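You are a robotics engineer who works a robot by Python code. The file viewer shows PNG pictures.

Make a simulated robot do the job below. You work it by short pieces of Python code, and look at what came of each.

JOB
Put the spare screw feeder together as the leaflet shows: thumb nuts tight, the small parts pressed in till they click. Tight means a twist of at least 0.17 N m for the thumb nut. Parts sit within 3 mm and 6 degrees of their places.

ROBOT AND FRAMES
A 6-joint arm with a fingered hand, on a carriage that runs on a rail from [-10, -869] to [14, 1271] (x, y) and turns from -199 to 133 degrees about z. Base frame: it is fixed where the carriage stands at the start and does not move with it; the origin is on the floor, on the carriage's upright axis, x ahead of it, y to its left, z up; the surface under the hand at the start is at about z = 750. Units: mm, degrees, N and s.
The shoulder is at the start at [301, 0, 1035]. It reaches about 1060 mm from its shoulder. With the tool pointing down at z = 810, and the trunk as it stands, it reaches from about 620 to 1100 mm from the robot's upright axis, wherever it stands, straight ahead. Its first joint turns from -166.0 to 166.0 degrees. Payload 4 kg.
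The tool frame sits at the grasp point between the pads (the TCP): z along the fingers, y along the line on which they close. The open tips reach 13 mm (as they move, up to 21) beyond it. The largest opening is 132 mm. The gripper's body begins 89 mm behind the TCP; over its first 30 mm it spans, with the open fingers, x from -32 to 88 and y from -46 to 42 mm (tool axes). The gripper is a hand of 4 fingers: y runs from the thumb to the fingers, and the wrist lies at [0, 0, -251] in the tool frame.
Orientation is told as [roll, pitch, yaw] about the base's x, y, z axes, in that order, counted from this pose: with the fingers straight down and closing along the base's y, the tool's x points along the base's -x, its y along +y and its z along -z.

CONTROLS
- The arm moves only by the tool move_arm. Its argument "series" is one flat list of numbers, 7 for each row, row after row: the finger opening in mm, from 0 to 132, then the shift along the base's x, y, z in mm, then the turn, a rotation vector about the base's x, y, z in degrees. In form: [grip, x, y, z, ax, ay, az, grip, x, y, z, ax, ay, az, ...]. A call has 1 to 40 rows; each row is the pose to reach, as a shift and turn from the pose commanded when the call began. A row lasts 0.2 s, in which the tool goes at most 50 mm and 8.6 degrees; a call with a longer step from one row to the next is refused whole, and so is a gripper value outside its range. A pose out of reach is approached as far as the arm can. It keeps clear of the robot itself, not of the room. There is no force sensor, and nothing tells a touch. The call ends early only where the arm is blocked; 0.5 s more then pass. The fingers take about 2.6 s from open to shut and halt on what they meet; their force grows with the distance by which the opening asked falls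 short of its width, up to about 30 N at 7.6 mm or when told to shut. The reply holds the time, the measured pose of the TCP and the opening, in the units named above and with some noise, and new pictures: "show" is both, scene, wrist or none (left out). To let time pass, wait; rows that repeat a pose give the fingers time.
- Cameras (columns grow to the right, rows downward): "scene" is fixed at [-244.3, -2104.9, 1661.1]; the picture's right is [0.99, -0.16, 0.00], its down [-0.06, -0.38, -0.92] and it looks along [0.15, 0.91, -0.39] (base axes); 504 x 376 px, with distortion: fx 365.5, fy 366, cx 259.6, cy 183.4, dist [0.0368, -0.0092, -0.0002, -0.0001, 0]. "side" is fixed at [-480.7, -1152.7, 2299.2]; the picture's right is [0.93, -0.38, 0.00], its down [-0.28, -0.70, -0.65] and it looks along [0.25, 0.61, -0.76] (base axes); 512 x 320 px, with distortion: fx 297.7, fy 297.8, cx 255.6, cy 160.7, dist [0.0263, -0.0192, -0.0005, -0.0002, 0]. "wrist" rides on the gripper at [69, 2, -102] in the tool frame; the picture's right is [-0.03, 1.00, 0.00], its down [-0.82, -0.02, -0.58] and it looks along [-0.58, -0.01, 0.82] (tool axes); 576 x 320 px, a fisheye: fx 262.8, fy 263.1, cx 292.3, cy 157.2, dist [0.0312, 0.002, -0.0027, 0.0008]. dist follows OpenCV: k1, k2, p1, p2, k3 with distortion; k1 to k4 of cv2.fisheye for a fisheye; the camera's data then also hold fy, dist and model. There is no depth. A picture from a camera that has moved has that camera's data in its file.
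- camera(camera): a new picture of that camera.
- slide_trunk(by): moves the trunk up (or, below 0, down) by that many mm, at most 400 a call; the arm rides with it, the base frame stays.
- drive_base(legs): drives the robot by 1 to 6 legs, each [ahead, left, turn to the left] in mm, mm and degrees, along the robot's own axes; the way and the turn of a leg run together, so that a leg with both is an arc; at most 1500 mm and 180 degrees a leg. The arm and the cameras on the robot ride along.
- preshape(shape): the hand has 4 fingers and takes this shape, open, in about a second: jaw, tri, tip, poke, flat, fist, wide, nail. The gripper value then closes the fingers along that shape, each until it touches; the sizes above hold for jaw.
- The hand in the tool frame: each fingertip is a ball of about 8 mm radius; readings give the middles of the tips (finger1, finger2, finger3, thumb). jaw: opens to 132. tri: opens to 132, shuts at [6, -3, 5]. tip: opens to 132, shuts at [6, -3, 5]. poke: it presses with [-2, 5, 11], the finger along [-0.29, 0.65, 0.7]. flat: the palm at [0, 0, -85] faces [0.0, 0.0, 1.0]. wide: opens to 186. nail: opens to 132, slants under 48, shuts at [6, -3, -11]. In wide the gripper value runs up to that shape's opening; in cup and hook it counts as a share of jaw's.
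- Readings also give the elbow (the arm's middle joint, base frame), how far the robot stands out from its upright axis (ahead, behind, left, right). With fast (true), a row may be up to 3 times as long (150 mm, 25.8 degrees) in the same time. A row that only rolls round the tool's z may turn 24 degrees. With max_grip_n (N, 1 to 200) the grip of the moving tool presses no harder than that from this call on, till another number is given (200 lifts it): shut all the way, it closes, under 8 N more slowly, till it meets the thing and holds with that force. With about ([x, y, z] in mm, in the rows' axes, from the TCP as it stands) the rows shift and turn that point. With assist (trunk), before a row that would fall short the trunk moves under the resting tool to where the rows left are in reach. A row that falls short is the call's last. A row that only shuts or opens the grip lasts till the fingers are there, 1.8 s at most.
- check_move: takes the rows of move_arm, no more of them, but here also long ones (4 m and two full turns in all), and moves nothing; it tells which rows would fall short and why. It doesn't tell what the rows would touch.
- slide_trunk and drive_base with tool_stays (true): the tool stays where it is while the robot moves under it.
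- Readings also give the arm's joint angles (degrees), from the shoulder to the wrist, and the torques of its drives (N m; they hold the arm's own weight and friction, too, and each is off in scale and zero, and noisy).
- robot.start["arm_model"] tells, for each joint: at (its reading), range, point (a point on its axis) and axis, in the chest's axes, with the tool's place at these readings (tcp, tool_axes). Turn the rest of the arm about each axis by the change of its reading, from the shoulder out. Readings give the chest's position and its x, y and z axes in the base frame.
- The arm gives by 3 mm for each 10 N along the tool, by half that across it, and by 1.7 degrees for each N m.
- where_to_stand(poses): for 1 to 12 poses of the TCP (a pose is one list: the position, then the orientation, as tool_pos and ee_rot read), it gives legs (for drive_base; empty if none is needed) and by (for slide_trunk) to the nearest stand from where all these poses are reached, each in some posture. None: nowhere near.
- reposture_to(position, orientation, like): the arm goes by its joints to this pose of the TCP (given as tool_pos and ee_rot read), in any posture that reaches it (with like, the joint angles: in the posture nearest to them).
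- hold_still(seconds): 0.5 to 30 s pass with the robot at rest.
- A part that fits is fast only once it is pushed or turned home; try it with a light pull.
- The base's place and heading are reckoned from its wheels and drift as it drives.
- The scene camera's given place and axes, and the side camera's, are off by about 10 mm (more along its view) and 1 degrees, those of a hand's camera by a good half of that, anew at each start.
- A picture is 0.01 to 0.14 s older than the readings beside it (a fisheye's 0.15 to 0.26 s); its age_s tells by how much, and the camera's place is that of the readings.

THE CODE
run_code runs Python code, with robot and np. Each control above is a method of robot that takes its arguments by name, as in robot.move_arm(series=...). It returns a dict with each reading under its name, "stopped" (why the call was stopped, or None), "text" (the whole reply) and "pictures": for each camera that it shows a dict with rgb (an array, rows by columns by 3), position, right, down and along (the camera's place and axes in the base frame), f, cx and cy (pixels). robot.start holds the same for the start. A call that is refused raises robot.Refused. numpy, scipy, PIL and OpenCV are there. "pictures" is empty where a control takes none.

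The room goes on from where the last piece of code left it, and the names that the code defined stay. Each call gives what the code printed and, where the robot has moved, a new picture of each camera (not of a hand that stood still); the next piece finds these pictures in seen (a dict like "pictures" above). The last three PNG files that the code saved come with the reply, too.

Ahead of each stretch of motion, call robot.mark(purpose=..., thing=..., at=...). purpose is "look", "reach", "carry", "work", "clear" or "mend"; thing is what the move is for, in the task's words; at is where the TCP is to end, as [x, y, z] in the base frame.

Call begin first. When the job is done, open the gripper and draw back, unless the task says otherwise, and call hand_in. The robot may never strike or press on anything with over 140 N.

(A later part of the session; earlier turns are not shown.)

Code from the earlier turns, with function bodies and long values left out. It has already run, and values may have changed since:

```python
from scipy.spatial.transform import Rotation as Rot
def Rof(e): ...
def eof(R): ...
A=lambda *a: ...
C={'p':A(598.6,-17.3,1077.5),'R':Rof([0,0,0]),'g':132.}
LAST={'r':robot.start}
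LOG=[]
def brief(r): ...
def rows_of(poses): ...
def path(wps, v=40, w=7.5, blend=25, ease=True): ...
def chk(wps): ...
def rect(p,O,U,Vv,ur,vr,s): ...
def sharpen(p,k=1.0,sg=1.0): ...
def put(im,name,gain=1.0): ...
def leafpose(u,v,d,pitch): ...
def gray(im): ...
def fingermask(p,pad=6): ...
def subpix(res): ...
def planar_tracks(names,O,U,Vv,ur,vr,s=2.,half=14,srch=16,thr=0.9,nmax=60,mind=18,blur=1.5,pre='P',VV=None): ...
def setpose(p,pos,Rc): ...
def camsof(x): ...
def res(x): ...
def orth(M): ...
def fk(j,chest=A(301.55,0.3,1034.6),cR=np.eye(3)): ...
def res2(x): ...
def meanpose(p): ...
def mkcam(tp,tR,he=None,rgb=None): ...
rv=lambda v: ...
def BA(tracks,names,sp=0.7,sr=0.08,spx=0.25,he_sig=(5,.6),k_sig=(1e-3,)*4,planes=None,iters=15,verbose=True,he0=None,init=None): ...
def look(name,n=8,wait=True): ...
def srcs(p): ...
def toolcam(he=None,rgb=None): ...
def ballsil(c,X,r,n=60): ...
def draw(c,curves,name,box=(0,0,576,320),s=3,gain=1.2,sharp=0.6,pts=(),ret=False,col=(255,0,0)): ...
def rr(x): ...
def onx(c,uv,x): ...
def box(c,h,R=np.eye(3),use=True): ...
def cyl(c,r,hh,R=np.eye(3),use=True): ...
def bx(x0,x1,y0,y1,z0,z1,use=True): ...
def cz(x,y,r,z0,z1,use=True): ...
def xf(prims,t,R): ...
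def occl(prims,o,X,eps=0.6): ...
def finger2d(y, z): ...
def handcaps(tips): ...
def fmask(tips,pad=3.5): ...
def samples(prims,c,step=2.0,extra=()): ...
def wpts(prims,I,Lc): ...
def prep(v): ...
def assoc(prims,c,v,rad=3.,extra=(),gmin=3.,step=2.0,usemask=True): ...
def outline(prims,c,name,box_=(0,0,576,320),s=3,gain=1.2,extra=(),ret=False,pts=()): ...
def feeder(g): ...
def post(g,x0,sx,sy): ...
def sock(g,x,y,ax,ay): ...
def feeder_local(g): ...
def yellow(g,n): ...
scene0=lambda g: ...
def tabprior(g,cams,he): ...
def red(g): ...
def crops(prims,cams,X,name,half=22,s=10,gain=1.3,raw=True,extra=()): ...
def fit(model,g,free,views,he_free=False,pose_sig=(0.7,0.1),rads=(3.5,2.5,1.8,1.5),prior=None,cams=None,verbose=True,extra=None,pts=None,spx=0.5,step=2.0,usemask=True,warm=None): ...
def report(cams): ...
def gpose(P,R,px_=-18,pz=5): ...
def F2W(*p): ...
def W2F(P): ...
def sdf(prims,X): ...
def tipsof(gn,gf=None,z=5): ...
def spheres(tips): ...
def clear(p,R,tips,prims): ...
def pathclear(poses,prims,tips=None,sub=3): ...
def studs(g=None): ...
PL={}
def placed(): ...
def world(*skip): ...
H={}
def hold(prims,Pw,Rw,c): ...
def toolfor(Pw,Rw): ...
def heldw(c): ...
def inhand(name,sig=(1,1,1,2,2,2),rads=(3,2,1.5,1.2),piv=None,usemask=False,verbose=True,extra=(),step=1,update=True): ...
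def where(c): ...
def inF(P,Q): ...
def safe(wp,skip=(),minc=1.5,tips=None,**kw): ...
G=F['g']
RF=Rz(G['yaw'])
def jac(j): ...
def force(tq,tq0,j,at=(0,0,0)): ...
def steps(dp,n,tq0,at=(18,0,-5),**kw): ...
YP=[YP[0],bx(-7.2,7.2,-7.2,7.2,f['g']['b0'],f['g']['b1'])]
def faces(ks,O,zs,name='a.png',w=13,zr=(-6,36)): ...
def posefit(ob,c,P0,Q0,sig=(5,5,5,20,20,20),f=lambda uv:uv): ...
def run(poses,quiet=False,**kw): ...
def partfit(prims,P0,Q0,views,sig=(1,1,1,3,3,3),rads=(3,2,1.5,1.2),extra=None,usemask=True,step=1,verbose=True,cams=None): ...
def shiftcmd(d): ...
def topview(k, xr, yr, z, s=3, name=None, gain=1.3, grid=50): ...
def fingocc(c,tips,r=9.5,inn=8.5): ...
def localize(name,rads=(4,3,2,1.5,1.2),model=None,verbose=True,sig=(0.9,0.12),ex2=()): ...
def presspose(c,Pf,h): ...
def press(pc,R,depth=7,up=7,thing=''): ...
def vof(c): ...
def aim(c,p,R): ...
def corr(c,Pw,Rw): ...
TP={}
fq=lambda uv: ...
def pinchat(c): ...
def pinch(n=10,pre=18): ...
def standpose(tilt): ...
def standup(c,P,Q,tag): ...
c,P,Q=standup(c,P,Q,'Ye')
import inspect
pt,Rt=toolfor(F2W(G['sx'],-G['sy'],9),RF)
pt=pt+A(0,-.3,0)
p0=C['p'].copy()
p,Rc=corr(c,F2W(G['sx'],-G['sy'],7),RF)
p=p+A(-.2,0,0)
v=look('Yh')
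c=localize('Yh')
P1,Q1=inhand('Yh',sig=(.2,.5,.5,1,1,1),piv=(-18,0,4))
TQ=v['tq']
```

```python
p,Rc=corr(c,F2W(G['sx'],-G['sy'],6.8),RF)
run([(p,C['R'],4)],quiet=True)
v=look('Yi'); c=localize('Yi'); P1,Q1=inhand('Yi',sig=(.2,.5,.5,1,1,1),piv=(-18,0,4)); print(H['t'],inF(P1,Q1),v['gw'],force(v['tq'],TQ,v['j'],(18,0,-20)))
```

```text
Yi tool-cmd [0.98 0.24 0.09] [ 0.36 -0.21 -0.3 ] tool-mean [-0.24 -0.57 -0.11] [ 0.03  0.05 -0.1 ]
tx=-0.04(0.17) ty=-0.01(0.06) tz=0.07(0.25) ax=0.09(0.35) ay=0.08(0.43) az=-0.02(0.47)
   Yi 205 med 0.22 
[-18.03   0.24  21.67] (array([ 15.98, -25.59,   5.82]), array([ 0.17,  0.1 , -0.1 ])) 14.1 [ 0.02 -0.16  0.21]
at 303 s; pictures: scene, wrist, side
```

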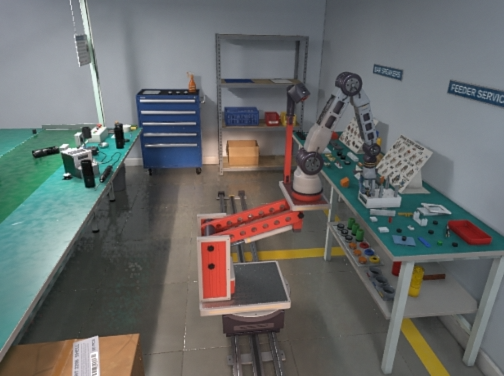

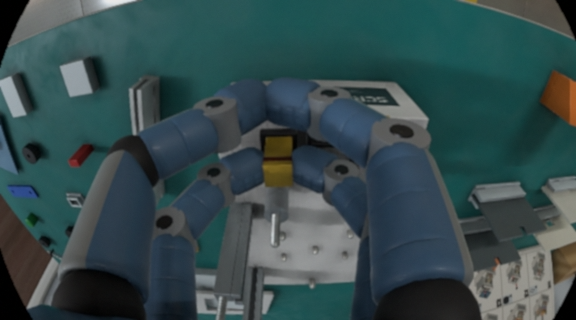

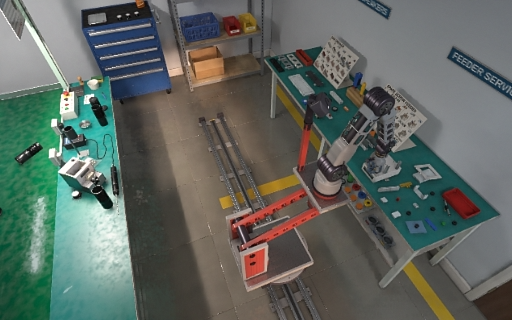

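```python
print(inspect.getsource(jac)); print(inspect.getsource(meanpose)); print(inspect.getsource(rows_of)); print(len(LOG))
np.set_printoptions(precision=2,suppress=True,linewidth=200)
prev=None
for i,(p,R,r) in enumerate(LOG[-70:]):
    e=np.r_[A(r['tool_pos'])-p,Rot.from_matrix(Rof(r['ee_rot'])@R.T).as_rotvec(degrees=True)]
    j=A(r['joint angles'])
    print(i,p,'d',(p-prev[0]) if prev else '', 'err',e,'dj',j-prev[1] if prev else '', 'ch',r['chest position'][2]); prev=(p,j)
print(LAST['r']['text'])
```

```text
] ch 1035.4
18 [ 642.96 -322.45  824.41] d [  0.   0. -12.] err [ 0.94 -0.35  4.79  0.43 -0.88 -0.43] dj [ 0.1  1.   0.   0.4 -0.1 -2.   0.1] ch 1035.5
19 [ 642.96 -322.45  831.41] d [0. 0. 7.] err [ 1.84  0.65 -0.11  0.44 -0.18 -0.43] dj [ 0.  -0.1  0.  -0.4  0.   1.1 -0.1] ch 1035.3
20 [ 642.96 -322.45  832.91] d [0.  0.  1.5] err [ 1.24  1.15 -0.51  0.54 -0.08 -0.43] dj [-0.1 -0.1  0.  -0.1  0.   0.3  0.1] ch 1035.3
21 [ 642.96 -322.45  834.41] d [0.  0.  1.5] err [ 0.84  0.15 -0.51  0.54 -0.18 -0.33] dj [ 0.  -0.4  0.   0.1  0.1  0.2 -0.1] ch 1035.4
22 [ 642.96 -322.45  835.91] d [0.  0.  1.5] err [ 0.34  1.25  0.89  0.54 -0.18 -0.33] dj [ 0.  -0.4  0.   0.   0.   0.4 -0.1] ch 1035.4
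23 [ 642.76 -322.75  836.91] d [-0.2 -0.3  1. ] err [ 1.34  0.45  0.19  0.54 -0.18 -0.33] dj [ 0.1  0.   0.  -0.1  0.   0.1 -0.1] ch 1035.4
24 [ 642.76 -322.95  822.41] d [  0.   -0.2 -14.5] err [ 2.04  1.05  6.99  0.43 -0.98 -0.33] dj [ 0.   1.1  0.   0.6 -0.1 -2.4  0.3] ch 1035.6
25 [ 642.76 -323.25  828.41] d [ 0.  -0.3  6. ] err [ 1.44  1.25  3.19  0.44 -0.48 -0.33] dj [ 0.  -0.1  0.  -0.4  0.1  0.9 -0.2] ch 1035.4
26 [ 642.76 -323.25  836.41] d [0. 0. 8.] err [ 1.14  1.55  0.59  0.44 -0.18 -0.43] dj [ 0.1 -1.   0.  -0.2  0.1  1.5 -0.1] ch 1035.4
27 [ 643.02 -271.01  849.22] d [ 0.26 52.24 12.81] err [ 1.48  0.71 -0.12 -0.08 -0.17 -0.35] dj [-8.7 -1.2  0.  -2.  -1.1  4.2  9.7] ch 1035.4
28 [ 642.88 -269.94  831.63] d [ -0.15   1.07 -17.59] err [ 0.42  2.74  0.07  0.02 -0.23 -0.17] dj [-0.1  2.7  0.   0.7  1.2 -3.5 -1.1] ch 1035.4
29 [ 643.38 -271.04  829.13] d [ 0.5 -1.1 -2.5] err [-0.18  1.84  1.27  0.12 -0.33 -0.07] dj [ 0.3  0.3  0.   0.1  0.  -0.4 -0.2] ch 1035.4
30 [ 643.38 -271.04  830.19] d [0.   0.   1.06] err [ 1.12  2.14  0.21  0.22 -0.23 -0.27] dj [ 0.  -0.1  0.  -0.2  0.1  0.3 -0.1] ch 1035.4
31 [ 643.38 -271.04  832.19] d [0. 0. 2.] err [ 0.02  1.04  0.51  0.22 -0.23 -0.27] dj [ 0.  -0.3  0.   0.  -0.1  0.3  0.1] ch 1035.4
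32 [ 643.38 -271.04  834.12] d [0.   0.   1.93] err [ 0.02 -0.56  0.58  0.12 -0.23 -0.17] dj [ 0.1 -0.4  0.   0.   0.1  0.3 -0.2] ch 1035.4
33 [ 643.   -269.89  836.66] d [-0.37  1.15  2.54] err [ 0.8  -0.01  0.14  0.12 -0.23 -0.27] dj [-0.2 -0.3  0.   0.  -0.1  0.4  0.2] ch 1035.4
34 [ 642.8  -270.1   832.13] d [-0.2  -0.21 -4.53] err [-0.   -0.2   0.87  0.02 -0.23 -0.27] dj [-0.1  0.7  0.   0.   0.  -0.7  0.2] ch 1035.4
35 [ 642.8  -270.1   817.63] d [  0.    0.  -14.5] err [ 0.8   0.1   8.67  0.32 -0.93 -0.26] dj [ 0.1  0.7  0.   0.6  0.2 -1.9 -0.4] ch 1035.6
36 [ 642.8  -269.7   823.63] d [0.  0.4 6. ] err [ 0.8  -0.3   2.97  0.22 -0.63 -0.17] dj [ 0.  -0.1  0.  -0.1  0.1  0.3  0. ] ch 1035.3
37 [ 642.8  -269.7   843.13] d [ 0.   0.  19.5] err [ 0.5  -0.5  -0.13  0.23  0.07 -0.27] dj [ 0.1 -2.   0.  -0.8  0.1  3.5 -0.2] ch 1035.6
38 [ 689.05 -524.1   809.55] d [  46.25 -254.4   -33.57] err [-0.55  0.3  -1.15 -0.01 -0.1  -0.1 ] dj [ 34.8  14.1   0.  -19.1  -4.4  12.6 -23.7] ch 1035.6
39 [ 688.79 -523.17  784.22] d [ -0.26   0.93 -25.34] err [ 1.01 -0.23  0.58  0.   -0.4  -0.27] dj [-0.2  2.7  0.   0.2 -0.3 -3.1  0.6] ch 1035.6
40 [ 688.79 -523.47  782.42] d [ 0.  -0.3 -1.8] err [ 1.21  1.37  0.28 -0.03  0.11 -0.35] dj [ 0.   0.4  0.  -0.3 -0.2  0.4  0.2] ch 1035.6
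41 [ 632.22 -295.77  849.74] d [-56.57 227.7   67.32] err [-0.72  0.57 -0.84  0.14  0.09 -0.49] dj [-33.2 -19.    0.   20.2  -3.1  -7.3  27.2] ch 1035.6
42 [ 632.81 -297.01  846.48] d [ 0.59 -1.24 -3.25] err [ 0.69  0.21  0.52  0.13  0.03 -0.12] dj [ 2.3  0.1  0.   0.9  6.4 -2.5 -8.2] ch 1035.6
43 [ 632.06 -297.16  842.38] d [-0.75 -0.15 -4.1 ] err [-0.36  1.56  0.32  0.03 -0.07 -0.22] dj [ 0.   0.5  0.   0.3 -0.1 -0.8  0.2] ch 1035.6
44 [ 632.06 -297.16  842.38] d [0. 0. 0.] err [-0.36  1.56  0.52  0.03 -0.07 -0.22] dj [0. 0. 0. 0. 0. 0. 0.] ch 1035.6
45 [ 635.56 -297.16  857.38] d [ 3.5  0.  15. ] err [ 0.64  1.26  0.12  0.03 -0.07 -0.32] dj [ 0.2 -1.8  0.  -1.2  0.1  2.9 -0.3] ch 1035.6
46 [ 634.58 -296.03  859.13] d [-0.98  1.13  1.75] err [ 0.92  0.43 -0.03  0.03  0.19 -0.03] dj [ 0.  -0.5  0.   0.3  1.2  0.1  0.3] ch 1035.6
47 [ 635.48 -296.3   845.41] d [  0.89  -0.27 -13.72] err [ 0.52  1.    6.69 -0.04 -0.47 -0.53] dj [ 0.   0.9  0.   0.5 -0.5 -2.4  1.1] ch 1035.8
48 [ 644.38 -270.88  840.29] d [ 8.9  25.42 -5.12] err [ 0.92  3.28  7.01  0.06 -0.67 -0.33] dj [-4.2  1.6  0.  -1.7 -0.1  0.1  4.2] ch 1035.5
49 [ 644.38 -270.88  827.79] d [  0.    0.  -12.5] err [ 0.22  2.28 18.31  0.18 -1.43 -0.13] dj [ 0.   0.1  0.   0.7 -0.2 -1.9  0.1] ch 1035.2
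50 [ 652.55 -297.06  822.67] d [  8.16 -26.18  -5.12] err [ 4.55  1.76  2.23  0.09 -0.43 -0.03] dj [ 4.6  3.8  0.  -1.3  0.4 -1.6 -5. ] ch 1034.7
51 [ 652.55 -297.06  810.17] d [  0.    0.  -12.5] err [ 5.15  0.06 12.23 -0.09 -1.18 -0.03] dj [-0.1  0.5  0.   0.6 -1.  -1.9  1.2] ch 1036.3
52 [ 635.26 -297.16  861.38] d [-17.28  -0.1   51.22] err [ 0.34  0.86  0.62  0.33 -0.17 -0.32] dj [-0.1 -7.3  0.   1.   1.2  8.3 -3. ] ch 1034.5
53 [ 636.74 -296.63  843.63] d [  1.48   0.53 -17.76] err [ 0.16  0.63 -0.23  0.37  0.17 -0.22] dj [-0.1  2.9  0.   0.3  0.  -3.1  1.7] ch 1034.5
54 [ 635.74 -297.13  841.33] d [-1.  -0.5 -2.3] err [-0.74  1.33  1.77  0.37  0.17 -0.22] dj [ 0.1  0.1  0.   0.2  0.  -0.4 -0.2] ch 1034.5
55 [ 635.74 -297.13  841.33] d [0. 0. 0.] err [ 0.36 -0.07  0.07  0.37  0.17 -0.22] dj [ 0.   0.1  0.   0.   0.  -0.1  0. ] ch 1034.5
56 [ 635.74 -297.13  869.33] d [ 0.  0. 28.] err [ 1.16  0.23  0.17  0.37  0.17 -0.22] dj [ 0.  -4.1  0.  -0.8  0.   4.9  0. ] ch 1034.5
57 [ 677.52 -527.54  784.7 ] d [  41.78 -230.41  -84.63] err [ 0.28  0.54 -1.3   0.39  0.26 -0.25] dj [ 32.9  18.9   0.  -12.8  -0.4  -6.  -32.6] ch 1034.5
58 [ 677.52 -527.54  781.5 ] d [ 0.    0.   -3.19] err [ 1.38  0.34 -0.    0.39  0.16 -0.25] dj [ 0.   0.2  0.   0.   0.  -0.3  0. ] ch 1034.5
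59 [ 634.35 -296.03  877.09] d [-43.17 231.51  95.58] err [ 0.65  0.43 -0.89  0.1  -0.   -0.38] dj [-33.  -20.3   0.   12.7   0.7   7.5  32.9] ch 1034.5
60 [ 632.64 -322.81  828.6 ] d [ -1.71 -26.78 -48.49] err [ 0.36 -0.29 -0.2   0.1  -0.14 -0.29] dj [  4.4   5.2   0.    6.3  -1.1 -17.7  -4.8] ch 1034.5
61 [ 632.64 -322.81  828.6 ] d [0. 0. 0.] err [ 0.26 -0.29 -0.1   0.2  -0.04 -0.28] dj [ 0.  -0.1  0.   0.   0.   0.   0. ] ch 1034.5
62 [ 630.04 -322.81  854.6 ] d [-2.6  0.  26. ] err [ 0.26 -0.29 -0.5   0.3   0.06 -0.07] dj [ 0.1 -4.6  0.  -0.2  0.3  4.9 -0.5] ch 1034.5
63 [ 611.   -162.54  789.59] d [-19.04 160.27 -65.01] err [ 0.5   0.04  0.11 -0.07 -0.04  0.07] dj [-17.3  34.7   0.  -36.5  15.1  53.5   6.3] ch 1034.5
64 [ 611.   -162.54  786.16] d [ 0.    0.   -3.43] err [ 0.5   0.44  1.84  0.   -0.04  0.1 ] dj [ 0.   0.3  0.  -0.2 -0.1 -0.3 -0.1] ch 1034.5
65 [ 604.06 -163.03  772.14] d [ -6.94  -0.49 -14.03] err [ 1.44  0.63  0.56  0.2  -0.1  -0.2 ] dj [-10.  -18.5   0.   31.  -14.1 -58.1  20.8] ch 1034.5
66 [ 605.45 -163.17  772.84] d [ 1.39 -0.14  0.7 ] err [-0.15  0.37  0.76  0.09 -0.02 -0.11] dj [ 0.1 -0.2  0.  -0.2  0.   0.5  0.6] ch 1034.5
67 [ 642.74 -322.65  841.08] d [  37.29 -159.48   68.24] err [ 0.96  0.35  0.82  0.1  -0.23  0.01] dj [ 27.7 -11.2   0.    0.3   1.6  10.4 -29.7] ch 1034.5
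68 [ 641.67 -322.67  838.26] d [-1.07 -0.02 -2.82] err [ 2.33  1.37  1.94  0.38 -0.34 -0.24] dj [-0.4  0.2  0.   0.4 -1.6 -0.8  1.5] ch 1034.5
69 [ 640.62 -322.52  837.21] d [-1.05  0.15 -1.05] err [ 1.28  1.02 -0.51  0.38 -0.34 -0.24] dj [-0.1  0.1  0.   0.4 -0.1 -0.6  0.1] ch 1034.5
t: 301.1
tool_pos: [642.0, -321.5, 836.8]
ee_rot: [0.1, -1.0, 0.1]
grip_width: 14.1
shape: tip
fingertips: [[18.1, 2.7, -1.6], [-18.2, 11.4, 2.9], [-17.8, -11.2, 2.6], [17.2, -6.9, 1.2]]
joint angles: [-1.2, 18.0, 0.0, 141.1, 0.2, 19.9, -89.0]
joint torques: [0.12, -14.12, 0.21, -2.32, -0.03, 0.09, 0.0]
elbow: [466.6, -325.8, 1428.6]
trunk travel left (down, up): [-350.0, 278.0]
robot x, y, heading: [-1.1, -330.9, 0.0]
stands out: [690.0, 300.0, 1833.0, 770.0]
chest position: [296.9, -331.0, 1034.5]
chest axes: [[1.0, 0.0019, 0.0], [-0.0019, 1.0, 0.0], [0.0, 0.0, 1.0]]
at 303 s; pictures: none, as the robot has not moved
```

```python
run([(C['p']+A(.7,-.2,-.3),C['R'],4),(C['p']+A(.7,-.2,-2.6),C['R'],4)],quiet=True)
v=look('Yj'); c=localize('Yj'); P1,Q1=inhand('Yj',sig=(.2,.5,.5,1,1,1),piv=(-18,0,4),extra=feeder(G),update=False); print(inF(P1,Q1),v['gw'],force(v['tq'],TQ,v['j'],(18,0,-20)))
```

```text
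Yj tool-cmd [ 0.66 -0.09  0.74] [ 0.37 -0.26 -0.3 ] tool-mean [-0.26  0.21  0.14] [ 0.05  0.04 -0.08]
tx=-0.03(0.17) ty=0.01(0.06) tz=0.13(0.25) ax=-0.26(0.38) ay=-0.17(0.75) az=0.12(0.49)
   Yj 205 med 0.25 
(array([ 16.47, -26.02,   3.74]), array([ 0.44, -0.1 , -0.22])) 14.1 [ 0.67 -0.02 -0.14]
at 308 s; pictures: scene, wrist, side
```

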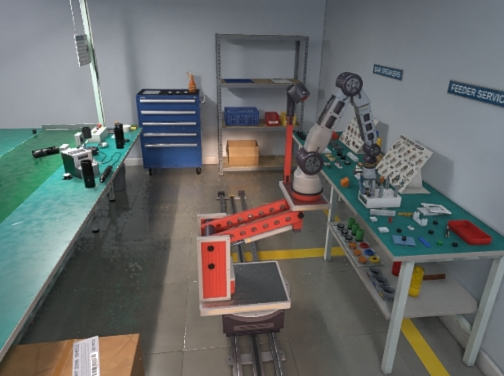

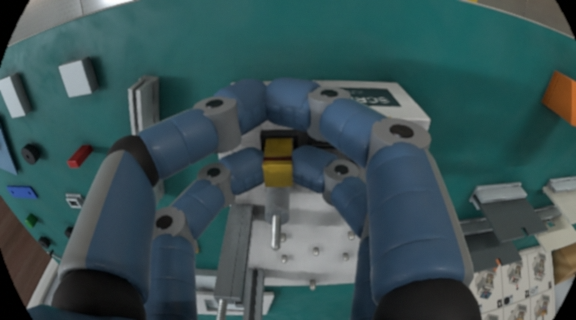

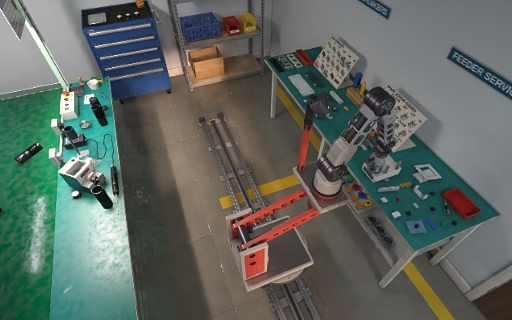

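```python
p0=C['p']+A(.2,0,0); Rc=C['R']
robot.mark(purpose='work',thing='yellow block',at=list(p0-A(0,0,14.3)))
r=run([(p0-A(0,0,z),Rc,4) for z in(3,7,11,14.3)],quiet=True); print(A(r['tool_pos'])-C['p'],force(r['joint torques'],TQ,r['joint angles'],(18,0,-20)))
r=run([(p0-A(0,0,8.3),Rc,4)],quiet=True)
v=look('Yk'); c=localize('Yk'); print(force(v['tq'],TQ,v['j'],(18,0,-20)))
faces(['Z5','Z9','Y2h','Yk'][:2]+['Yk'],F2W(9.75,-25.8,0),(5.4,18.87,21.65))
P1,Q1=inhand('Yk',sig=(.2,1,1,2,2,2),piv=(-18,0,4),extra=feeder(G),update=False); print(inF(P1,Q1))
```

```text
[1.18 0.42 8.19] [-1.86  0.15 19.3 ]
Yk tool-cmd [1.65 0.01 3.66] [ 0.35 -0.54 -0.29] tool-mean [ 0.15 -0.54  0.37] [ 0.03  0.02 -0.07]
[ 0.28 -0.04  7.68]
tx=0.02(0.19) ty=-0.25(0.07) tz=0.48(0.44) ax=0.30(0.65) ay=-1.66(1.55) az=-0.32(0.59)
   Yk 145 med 0.23 
(array([ 18.19, -26.34,  -1.87]), array([-0.12, -1.89,  0.22]))
at 312 s; pictures: scene, wrist, side, a.png
```

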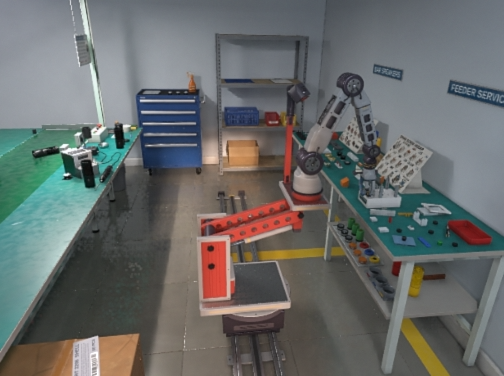

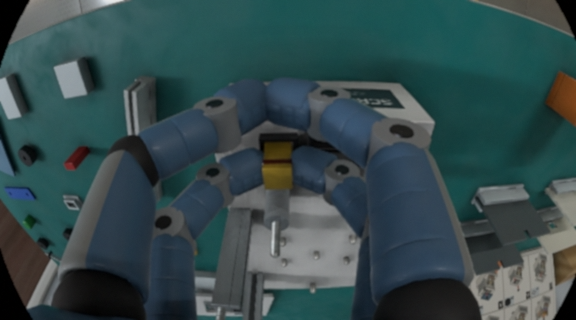

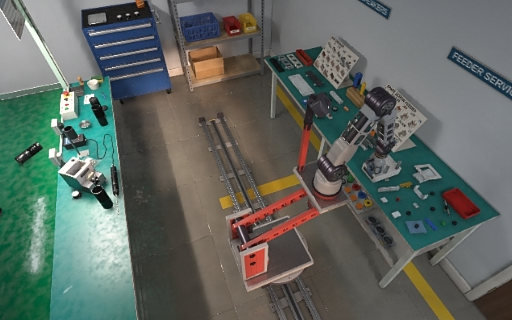

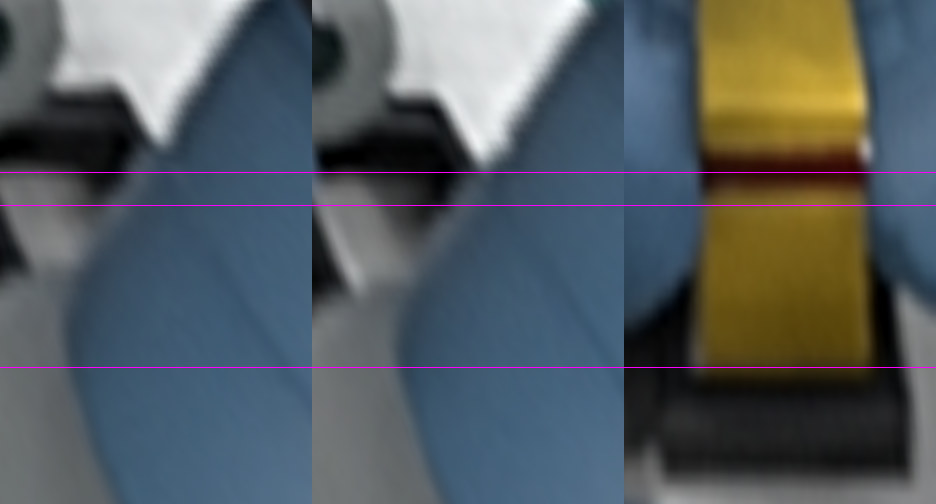

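```python
robot.mark(purpose='clear',thing='yellow block',at=list(C['p']+A(0,0,28)))
pc=C['p'].copy()
run([(pc+A(.3,0,1),Rc,4),(pc+A(.3,0,1),Rc,19.5)],quiet=True); H.clear()
PL['y2']=xf(YP[:1],F2W(G['sx'],-G['sy'],1),RF)
print(TP['y1'],inF(*TP['y1']))
Rg=Rof([0,-6,G['yaw']]); pg=gpose(F2W(3.1,27.6,14),Rg)+A(-.6,-.3,-.3)
print(pathclear([(pg,Rg,22)],world('y1','y2'),sub=1), clear(pg,Rg,tipsof(22),PL['y2']),clear(pg,Rg,tipsof(22),PL['y1']))
run([(pc+A(.3,0,z),Rc,19.5) for z in(6,14,24)],quiet=True)
robot.mark(purpose='mend',thing='yellow block',at=list(pg))
safe([(C['p']+A(-3,10,8),None,20),(pg+A(0,-4,32),Rg,22),(pg+A(0,0,22),Rg,22),(pg+A(0,0,10),Rg,22)],quiet=True,blend=8,v=25)
v=look('Yl'); c=localize('Yl'); P,Q=partfit(YP,*TP['y1'],['Yl'],(2,2,1,4,4,4),usemask=False,extra=feeder(G)+fingocc(c,v['tips'])); print(inF(P,Q),(pinchat(c)-P)@Q)
outline(feeder(G)+xf(YP,P,Q)+PL['y2'],c,'a.png',(160,90,380,220),7,1.4)
```

```text
(array([ 665.87, -269.  ,  822.65]), array([[-0.03,  0.02, -1.  ],
       [-0.06,  1.  ,  0.02],
       [ 1.  ,  0.06, -0.03]])) (array([21.13, 27.48, 12.57]), array([ 117.11,  -86.31, -117.38]))
(np.float64(0.3), 'row', 0, 'of', 1, 'prim', array([ 648., -296.,  813.]), 'hand', array([-18., -19.,   5.])) (np.float64(4.4127293818425155), np.int64(0), array([-18.  , -35.15,  -8.67])) (np.float64(3.575223368905924), np.int64(1), array([-18.,  19.,   5.]))
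clear (np.float64(4.6), 'row', 5, 'of', 6, 'prim', array([ 646., -269.,  822.]), 'hand', array([-18.,  19.,   5.]))
Yl tool-cmd [ 0.1  -0.82 -0.07] [ 0.14  0.17 -0.08] tool-mean [-0.3  -0.22 -0.13] [0.02 0.01 0.07]
tx=-0.06(0.48) ty=-0.40(0.11) tz=0.16(0.51) ax=-3.13(0.50) ay=0.78(0.71) az=0.08(0.35)
   Yl 221 med 0.17 
(array([21.08, 27.08, 12.73]), array([ 172.07,  -89.03, -172.23])) [11.15 -0.64 18.29]
at 317 s; pictures: scene, wrist, side, a.png
```

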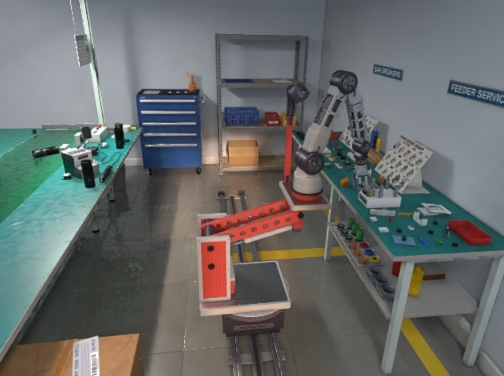

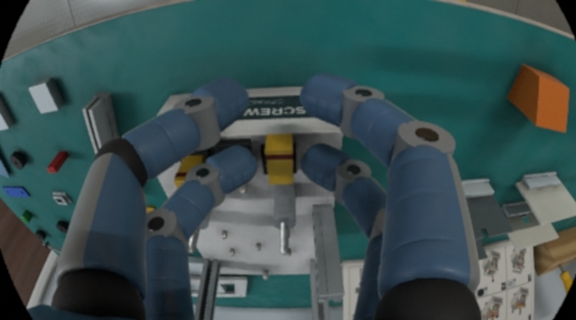

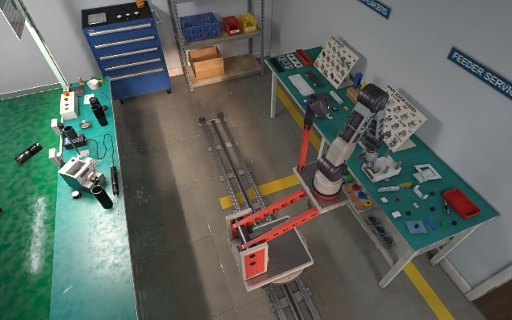

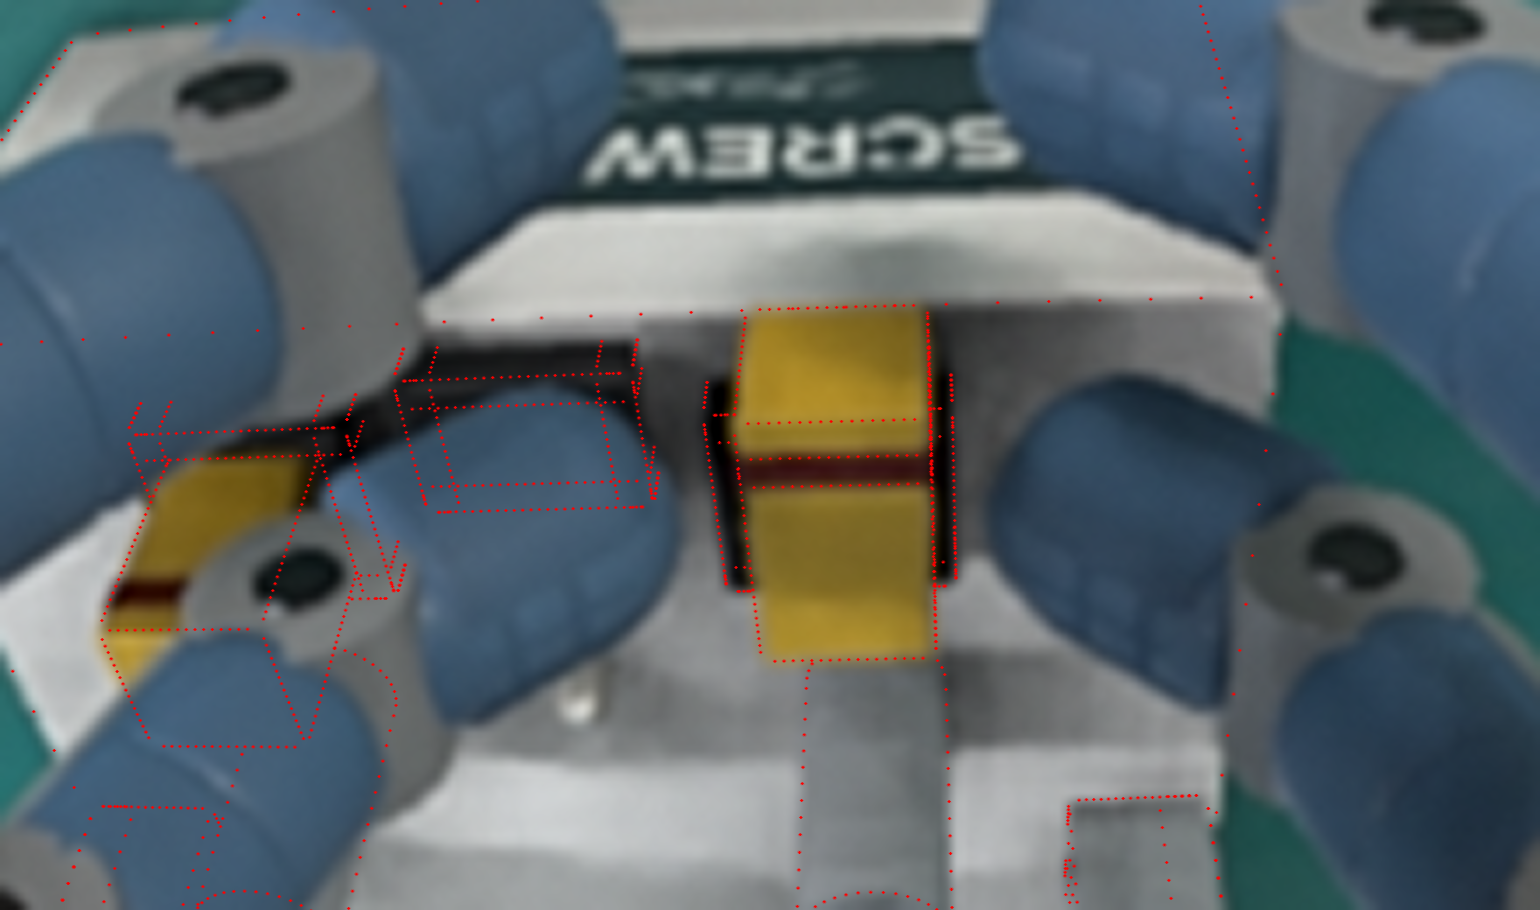

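```python
d=Q@(A(1.7,0,18)-(pinchat(c)-P)@Q); print(d)
p=C['p']+d
run([(C['p']+d*.55,C['R'],22),(p,C['R'],22)],quiet=True)
v=look('Ym'); c=localize('Ym'); print((pinchat(c)-P)@Q)
pinch(10)
v=look('Yn'); c=localize('Yn'); hold(YP,P+A(0,0,.5),Q,c)
P1,Q1=inhand('Yn',sig=(.5,1,1,2,4,2),piv=(-18,0,4),extra=feeder(G)+fingocc(c,v['tips'])); print(inF(P1,Q1),(pinchat(c)-P1)@Q1,v['gw'])
outline(feeder(G)+heldw(c)+PL['y2'],c,'a.png',(160,90,380,220),7,1.4)
ps,Rs=standpose(-20); print(ps,eof(Rs))
```

```text
[ 0.46  0.66 -9.45]
Ym tool-cmd [0.15 0.68 0.37] [ 0.12  0.13 -0.07] tool-mean [-0.28 -0.18  0.01] [-0.04 -0.    0.12]
[ 2.15  1.5  17.96]
Yn tool-cmd [0.05 0.77 0.43] [ 0.13  0.14 -0.11] tool-mean [-0.38 -0.06  0.08] [-0.03  0.    0.08]
tx=-0.01(0.43) ty=0.69(0.23) tz=0.09(0.52) ax=0.09(1.36) ay=0.58(0.77) az=0.16(0.86)
   Yn 64 med 0.24 
(array([21.06, 27.71, 12.96]), array([ 170.98,  -89.61, -171.3 ])) [ 1.8   0.88 18.08] 8.4
[ 614.28 -162.05  791.04] [ 0.   64.52  0.  ]
at 320 s; pictures: scene, wrist, side, a.png
```

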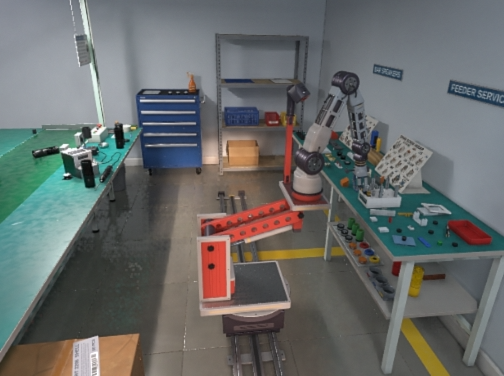

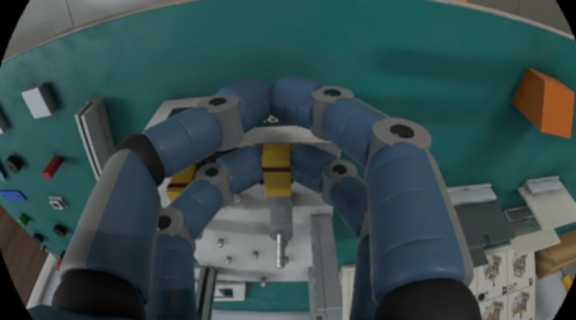

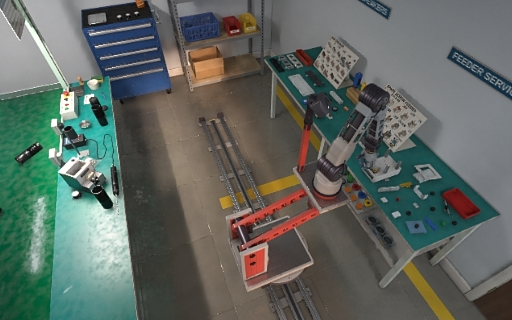

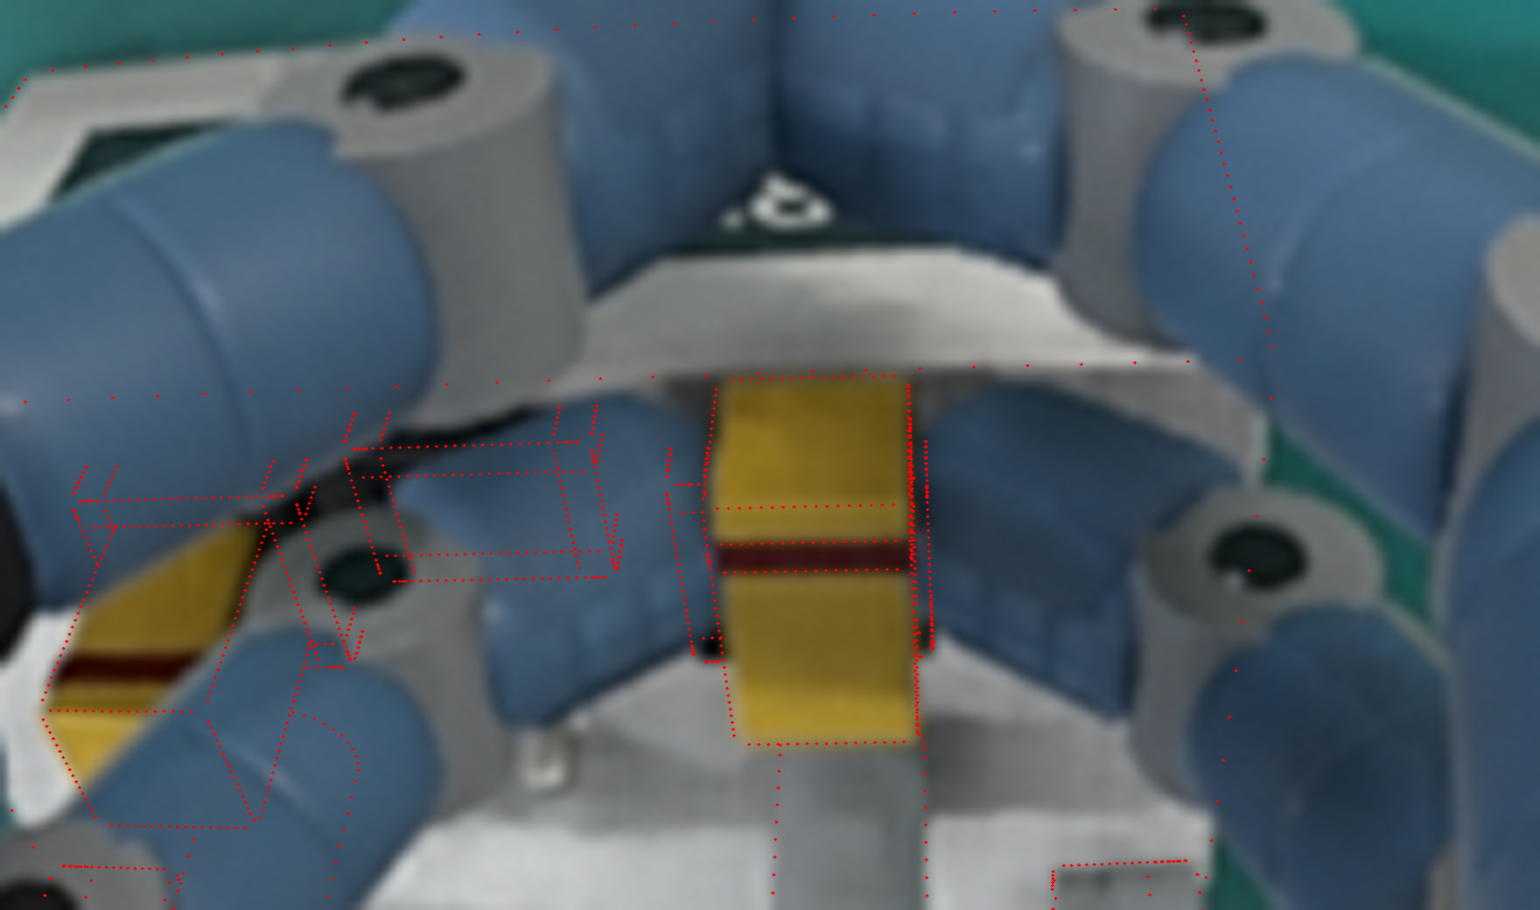

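```python
print(v['tips']); del PL['y1']
robot.mark(purpose='mend',thing='yellow block',at=list(ps))
p0=C['p'].copy()
wp=[(p0+A(-1,0,24),None,None),(A(616,-205,862),Rof([0,15,0]),None),(A(612,-165,822),Rof([0,45,0]),None),(ps,Rs,None)]
pp=path(wp,blend=15); print(pathclear(pp,world(),v['tips']), robot.check_move(series=rows_of(pp))['text'])
```

```text
[[17.8, 5.4, 1.6], [-17.8, 12.1, 5.0], [-18.0, -13.3, 4.9], [18.2, -6.8, 3.1]]
(np.float64(4.6), 'row', 0, 'of', 13, 'prim', array([ 653., -271.,  813.]), 'hand', array([-18., -13.,   5.])) every row is in reach
fingertips at the last pose, as now bent (base frame): [[605.0, -156.0, 807.0], [618.0, -149.0, 773.0], [618.0, -174.0, 773.0], [604.0, -168.0, 807.0]]
at 320 s; pictures: scene, wrist, side
```

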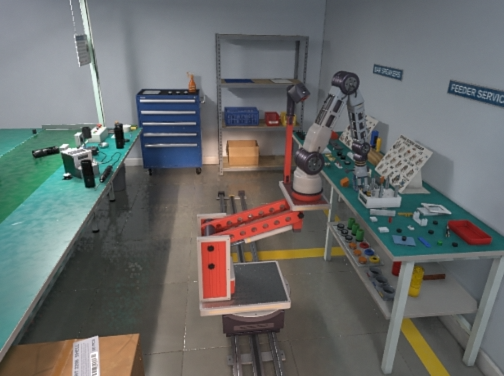

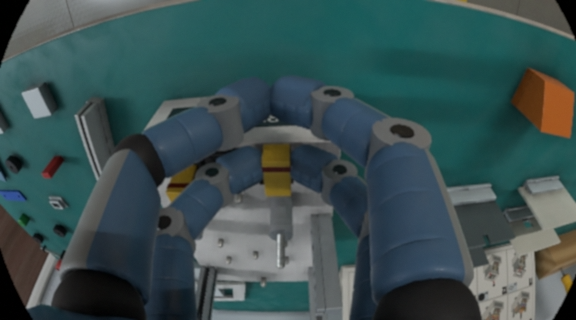

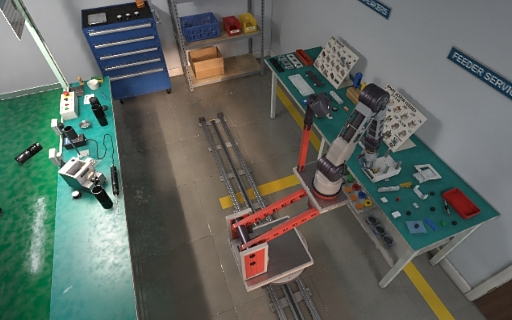

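```python
safe(wp,tips=v['tips'],blend=15,quiet=True)
v=look('Yo'); c=localize('Yo'); P,Q=inhand('Yo',sig=(.5,1,1,2,5,2),piv=(-18,0,4),extra=fingocc(c,v['tips'])); print(P,Rot.from_matrix(Q).as_euler('xyz',degrees=True),(pinchat(c)-P)@Q,P+Q@A(-7.15,0,0))
outline(feeder(G)+heldw(c)+PL['y2'],c,'a.png',(0,0,576,320),3,1.4)
```

```text
clear (np.float64(4.6), 'row', 0, 'of', 13, 'prim', array([ 653., -271.,  813.]), 'hand', array([-18., -13.,   5.]))
 part clear by row [9, 21, 26, 28, 32, 33, 40, 49, 58, 61, 63, 64, 64]
Yo tool-cmd [ 0.26  0.36 -0.82] [ 0.06  0.03 -0.12] tool-mean [-0.7  -0.09 -0.27] [ 0.03 -0.01 -0.02]
tx=0.04(0.37) ty=0.15(0.19) tz=-0.04(0.51) ax=0.21(1.51) ay=-0.03(0.76) az=0.45(0.88)
   Yo 90 med 0.25 
[ 622.28 -162.62  754.29] [ -0.69 -20.     0.11] [ 1.76  0.74 18.03] [ 615.56 -162.63  751.84]
at 324 s; pictures: scene, wrist, side, a.png
```

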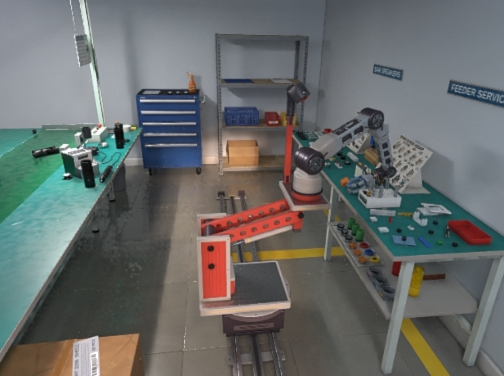

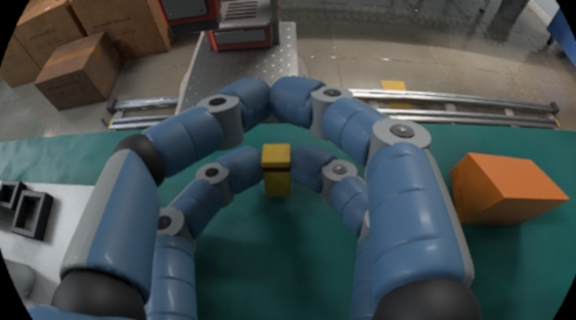

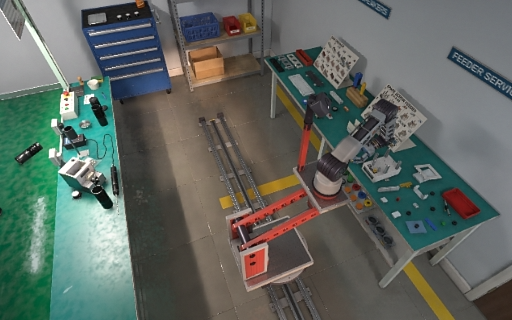

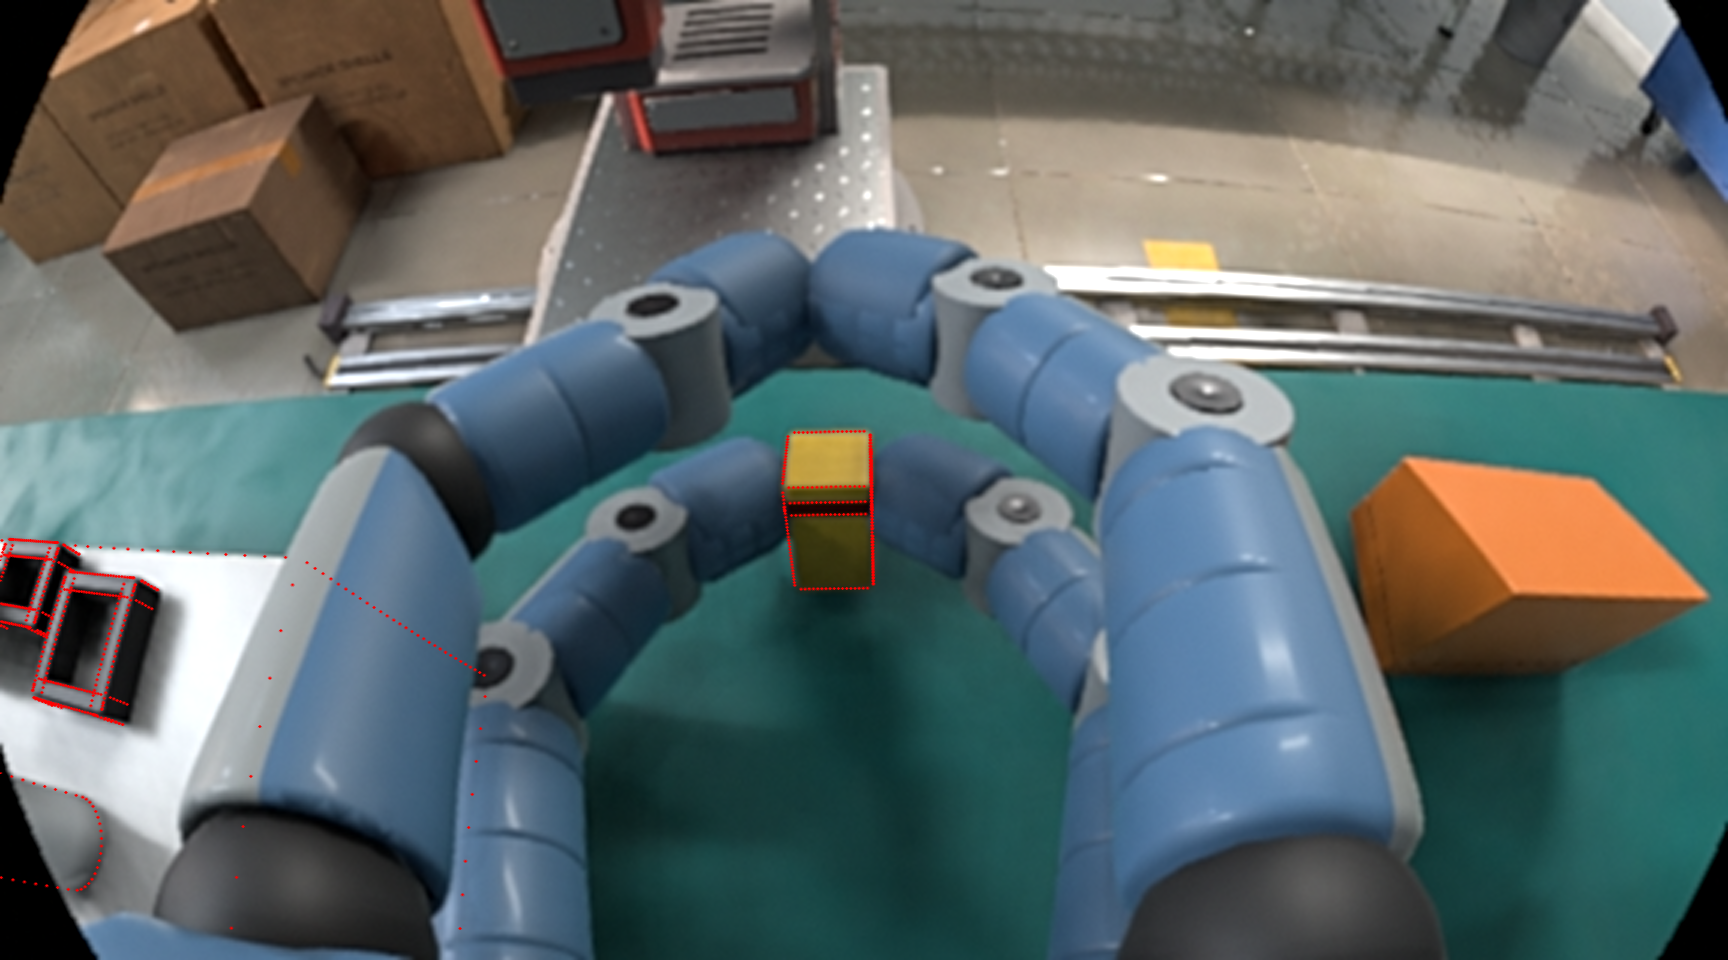

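```python
c,P,Q=standup(c,P,Q,'Yp'); print(P)
```

```text
Yp tool-cmd [0.44 1.27 0.43] [ 0.29  0.17 -0.2 ] tool-mean [-0.68  0.43 -0.29] [0.02 0.03 0.  ]
tx=1.05(0.10) ty=1.66(0.07) tz=0.00(0.01) ax=-0.00(0.01) ay=0.00(0.01) az=-0.91(0.71)
   Yp 120 med 0.11 
tx=0.12(0.09) ty=-0.01(0.06) tz=-0.00(0.01) ax=-0.00(0.01) ay=0.00(0.01) az=0.10(0.63)
   Yp 166 med 0.11 
pinch in part [-1.01 -0.79 18.8 ] yaw -0.19693758588321983 [-0.    0.   -0.81]
[ 623.88 -160.97  750.1 ]
at 328 s; pictures: scene, wrist, side, a.png
```

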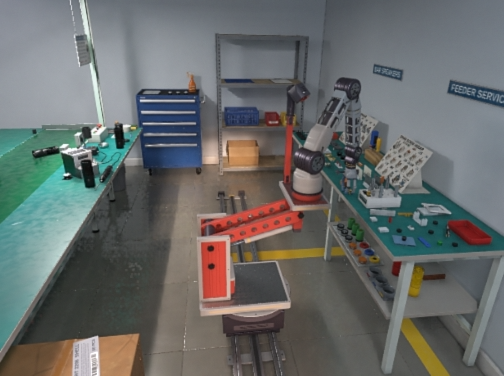

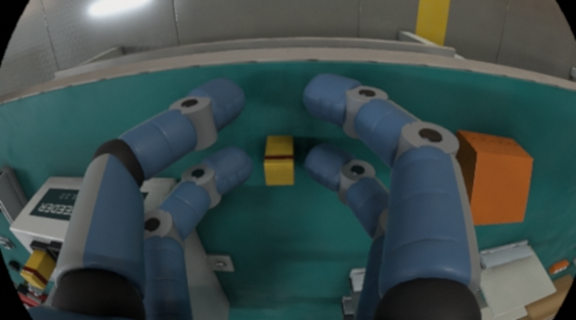

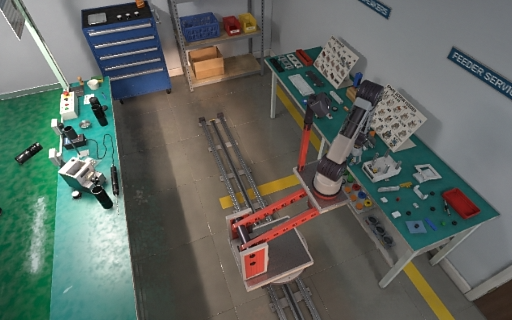

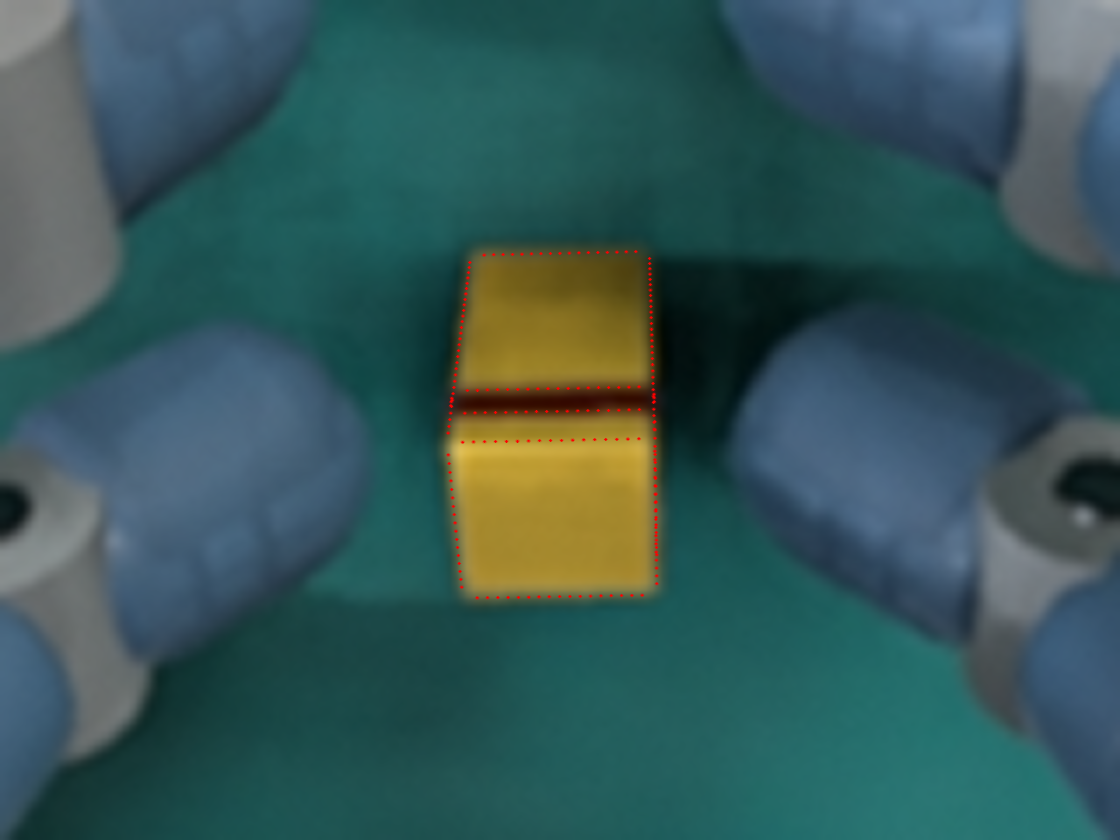

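```python
Rg=Rof([0,0,-.8]); p,Rc=aim(c,gpose(P+A(0,0,18),Rg),Rg)
robot.mark(purpose='mend',thing='yellow block',at=list(p))
run([(p,Rc,22),(p,Rc,18),(p,Rc,4)],quiet=True,max_grip_n=10)
v=look('Yq'); c=localize('Yq'); hold(YP,P+A(0,0,.8),Q,c); print(H['t'],v['gw'])
P1,Q1=inhand('Yq',sig=(.2,1,1,2,1.5,2),piv=(-18,0,4)); print(H['t'],P1,Rot.from_matrix(Q1).as_euler('xyz',degrees=True),(pinchat(c)-P1)@Q1)
pt,Rt=toolfor(F2W(G['sx'],G['sy'],8),RF); pt=pt+A(-.7,-.2,-.3); print(pt,eof(Rt))
assert abs(H['t'][0]+18)<1.2 and abs(eof(Rt)[:2]).max()<3
robot.mark(purpose='carry',thing='yellow block',at=list(pt))
p0=C['p'].copy()
safe([(p0+A(0,0,25),None,None),(A(612,-185,862),Rt,None),(pt+A(-6,20,26),Rt,None),(pt+A(0,0,14),Rt,None),(pt,Rt,None)],max_grip_n=200,quiet=True,blend=15)
v=look('Yr'); c=localize('Yr'); P1,Q1=inhand('Yr',sig=(.2,1,1,2,1.5,2),piv=(-18,0,4)); print(H['t'],inF(P1,Q1),v['gw']); TQ=v['tq']
outline(feeder(G)+heldw(c)+PL['y2'],c,'a.png',(160,90,380,220),7,1.4)
```

```text
Yq tool-cmd [ 0.07  0.97 -0.29] [ 0.08 -0.07 -0.08] tool-mean [-0.16  0.1  -0.43] [ 0.03 -0.   -0.02]
[-18.28   0.35  21.55] 9.1
tx=-0.02(0.18) ty=-0.62(0.06) tz=0.47(0.27) ax=-0.28(0.44) ay=0.33(0.60) az=0.87(0.55)
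   Yq 220 med 0.25 
[-18.2   -0.19  22.02] [ 623.8  -161.5   750.43] [ 0.28  0.33 -1.68] [-0.37  0.33 17.02]
[ 642.53 -270.5   839.63] [-0.49 -0.56  0.17]
clear (np.float64(11.2), 'row', 7, 'of', 8, 'prim', array([ 661., -322.,  824.]), 'hand', array([-18., -26.,  -4.]))
 part clear by row [64, 61, 50, 44, 32, 22, 10, 2]
Yr tool-cmd [-0.2   0.05  1.99] [ 0.02  0.   -0.18] tool-mean [-0.61 -0.2   0.47] [0.02 0.03 0.02]
tx=-0.08(0.18) ty=0.13(0.10) tz=-0.34(0.27) ax=-0.86(0.60) ay=0.85(0.49) az=0.77(0.97)
   Yr 162 med 0.26 
[-18.01   0.21  21.68] (array([15.83, 25.98, 10.03]), array([ 0.87,  0.86, -0.94])) 9.3
at 337 s; pictures: scene, wrist, side, a.png
```

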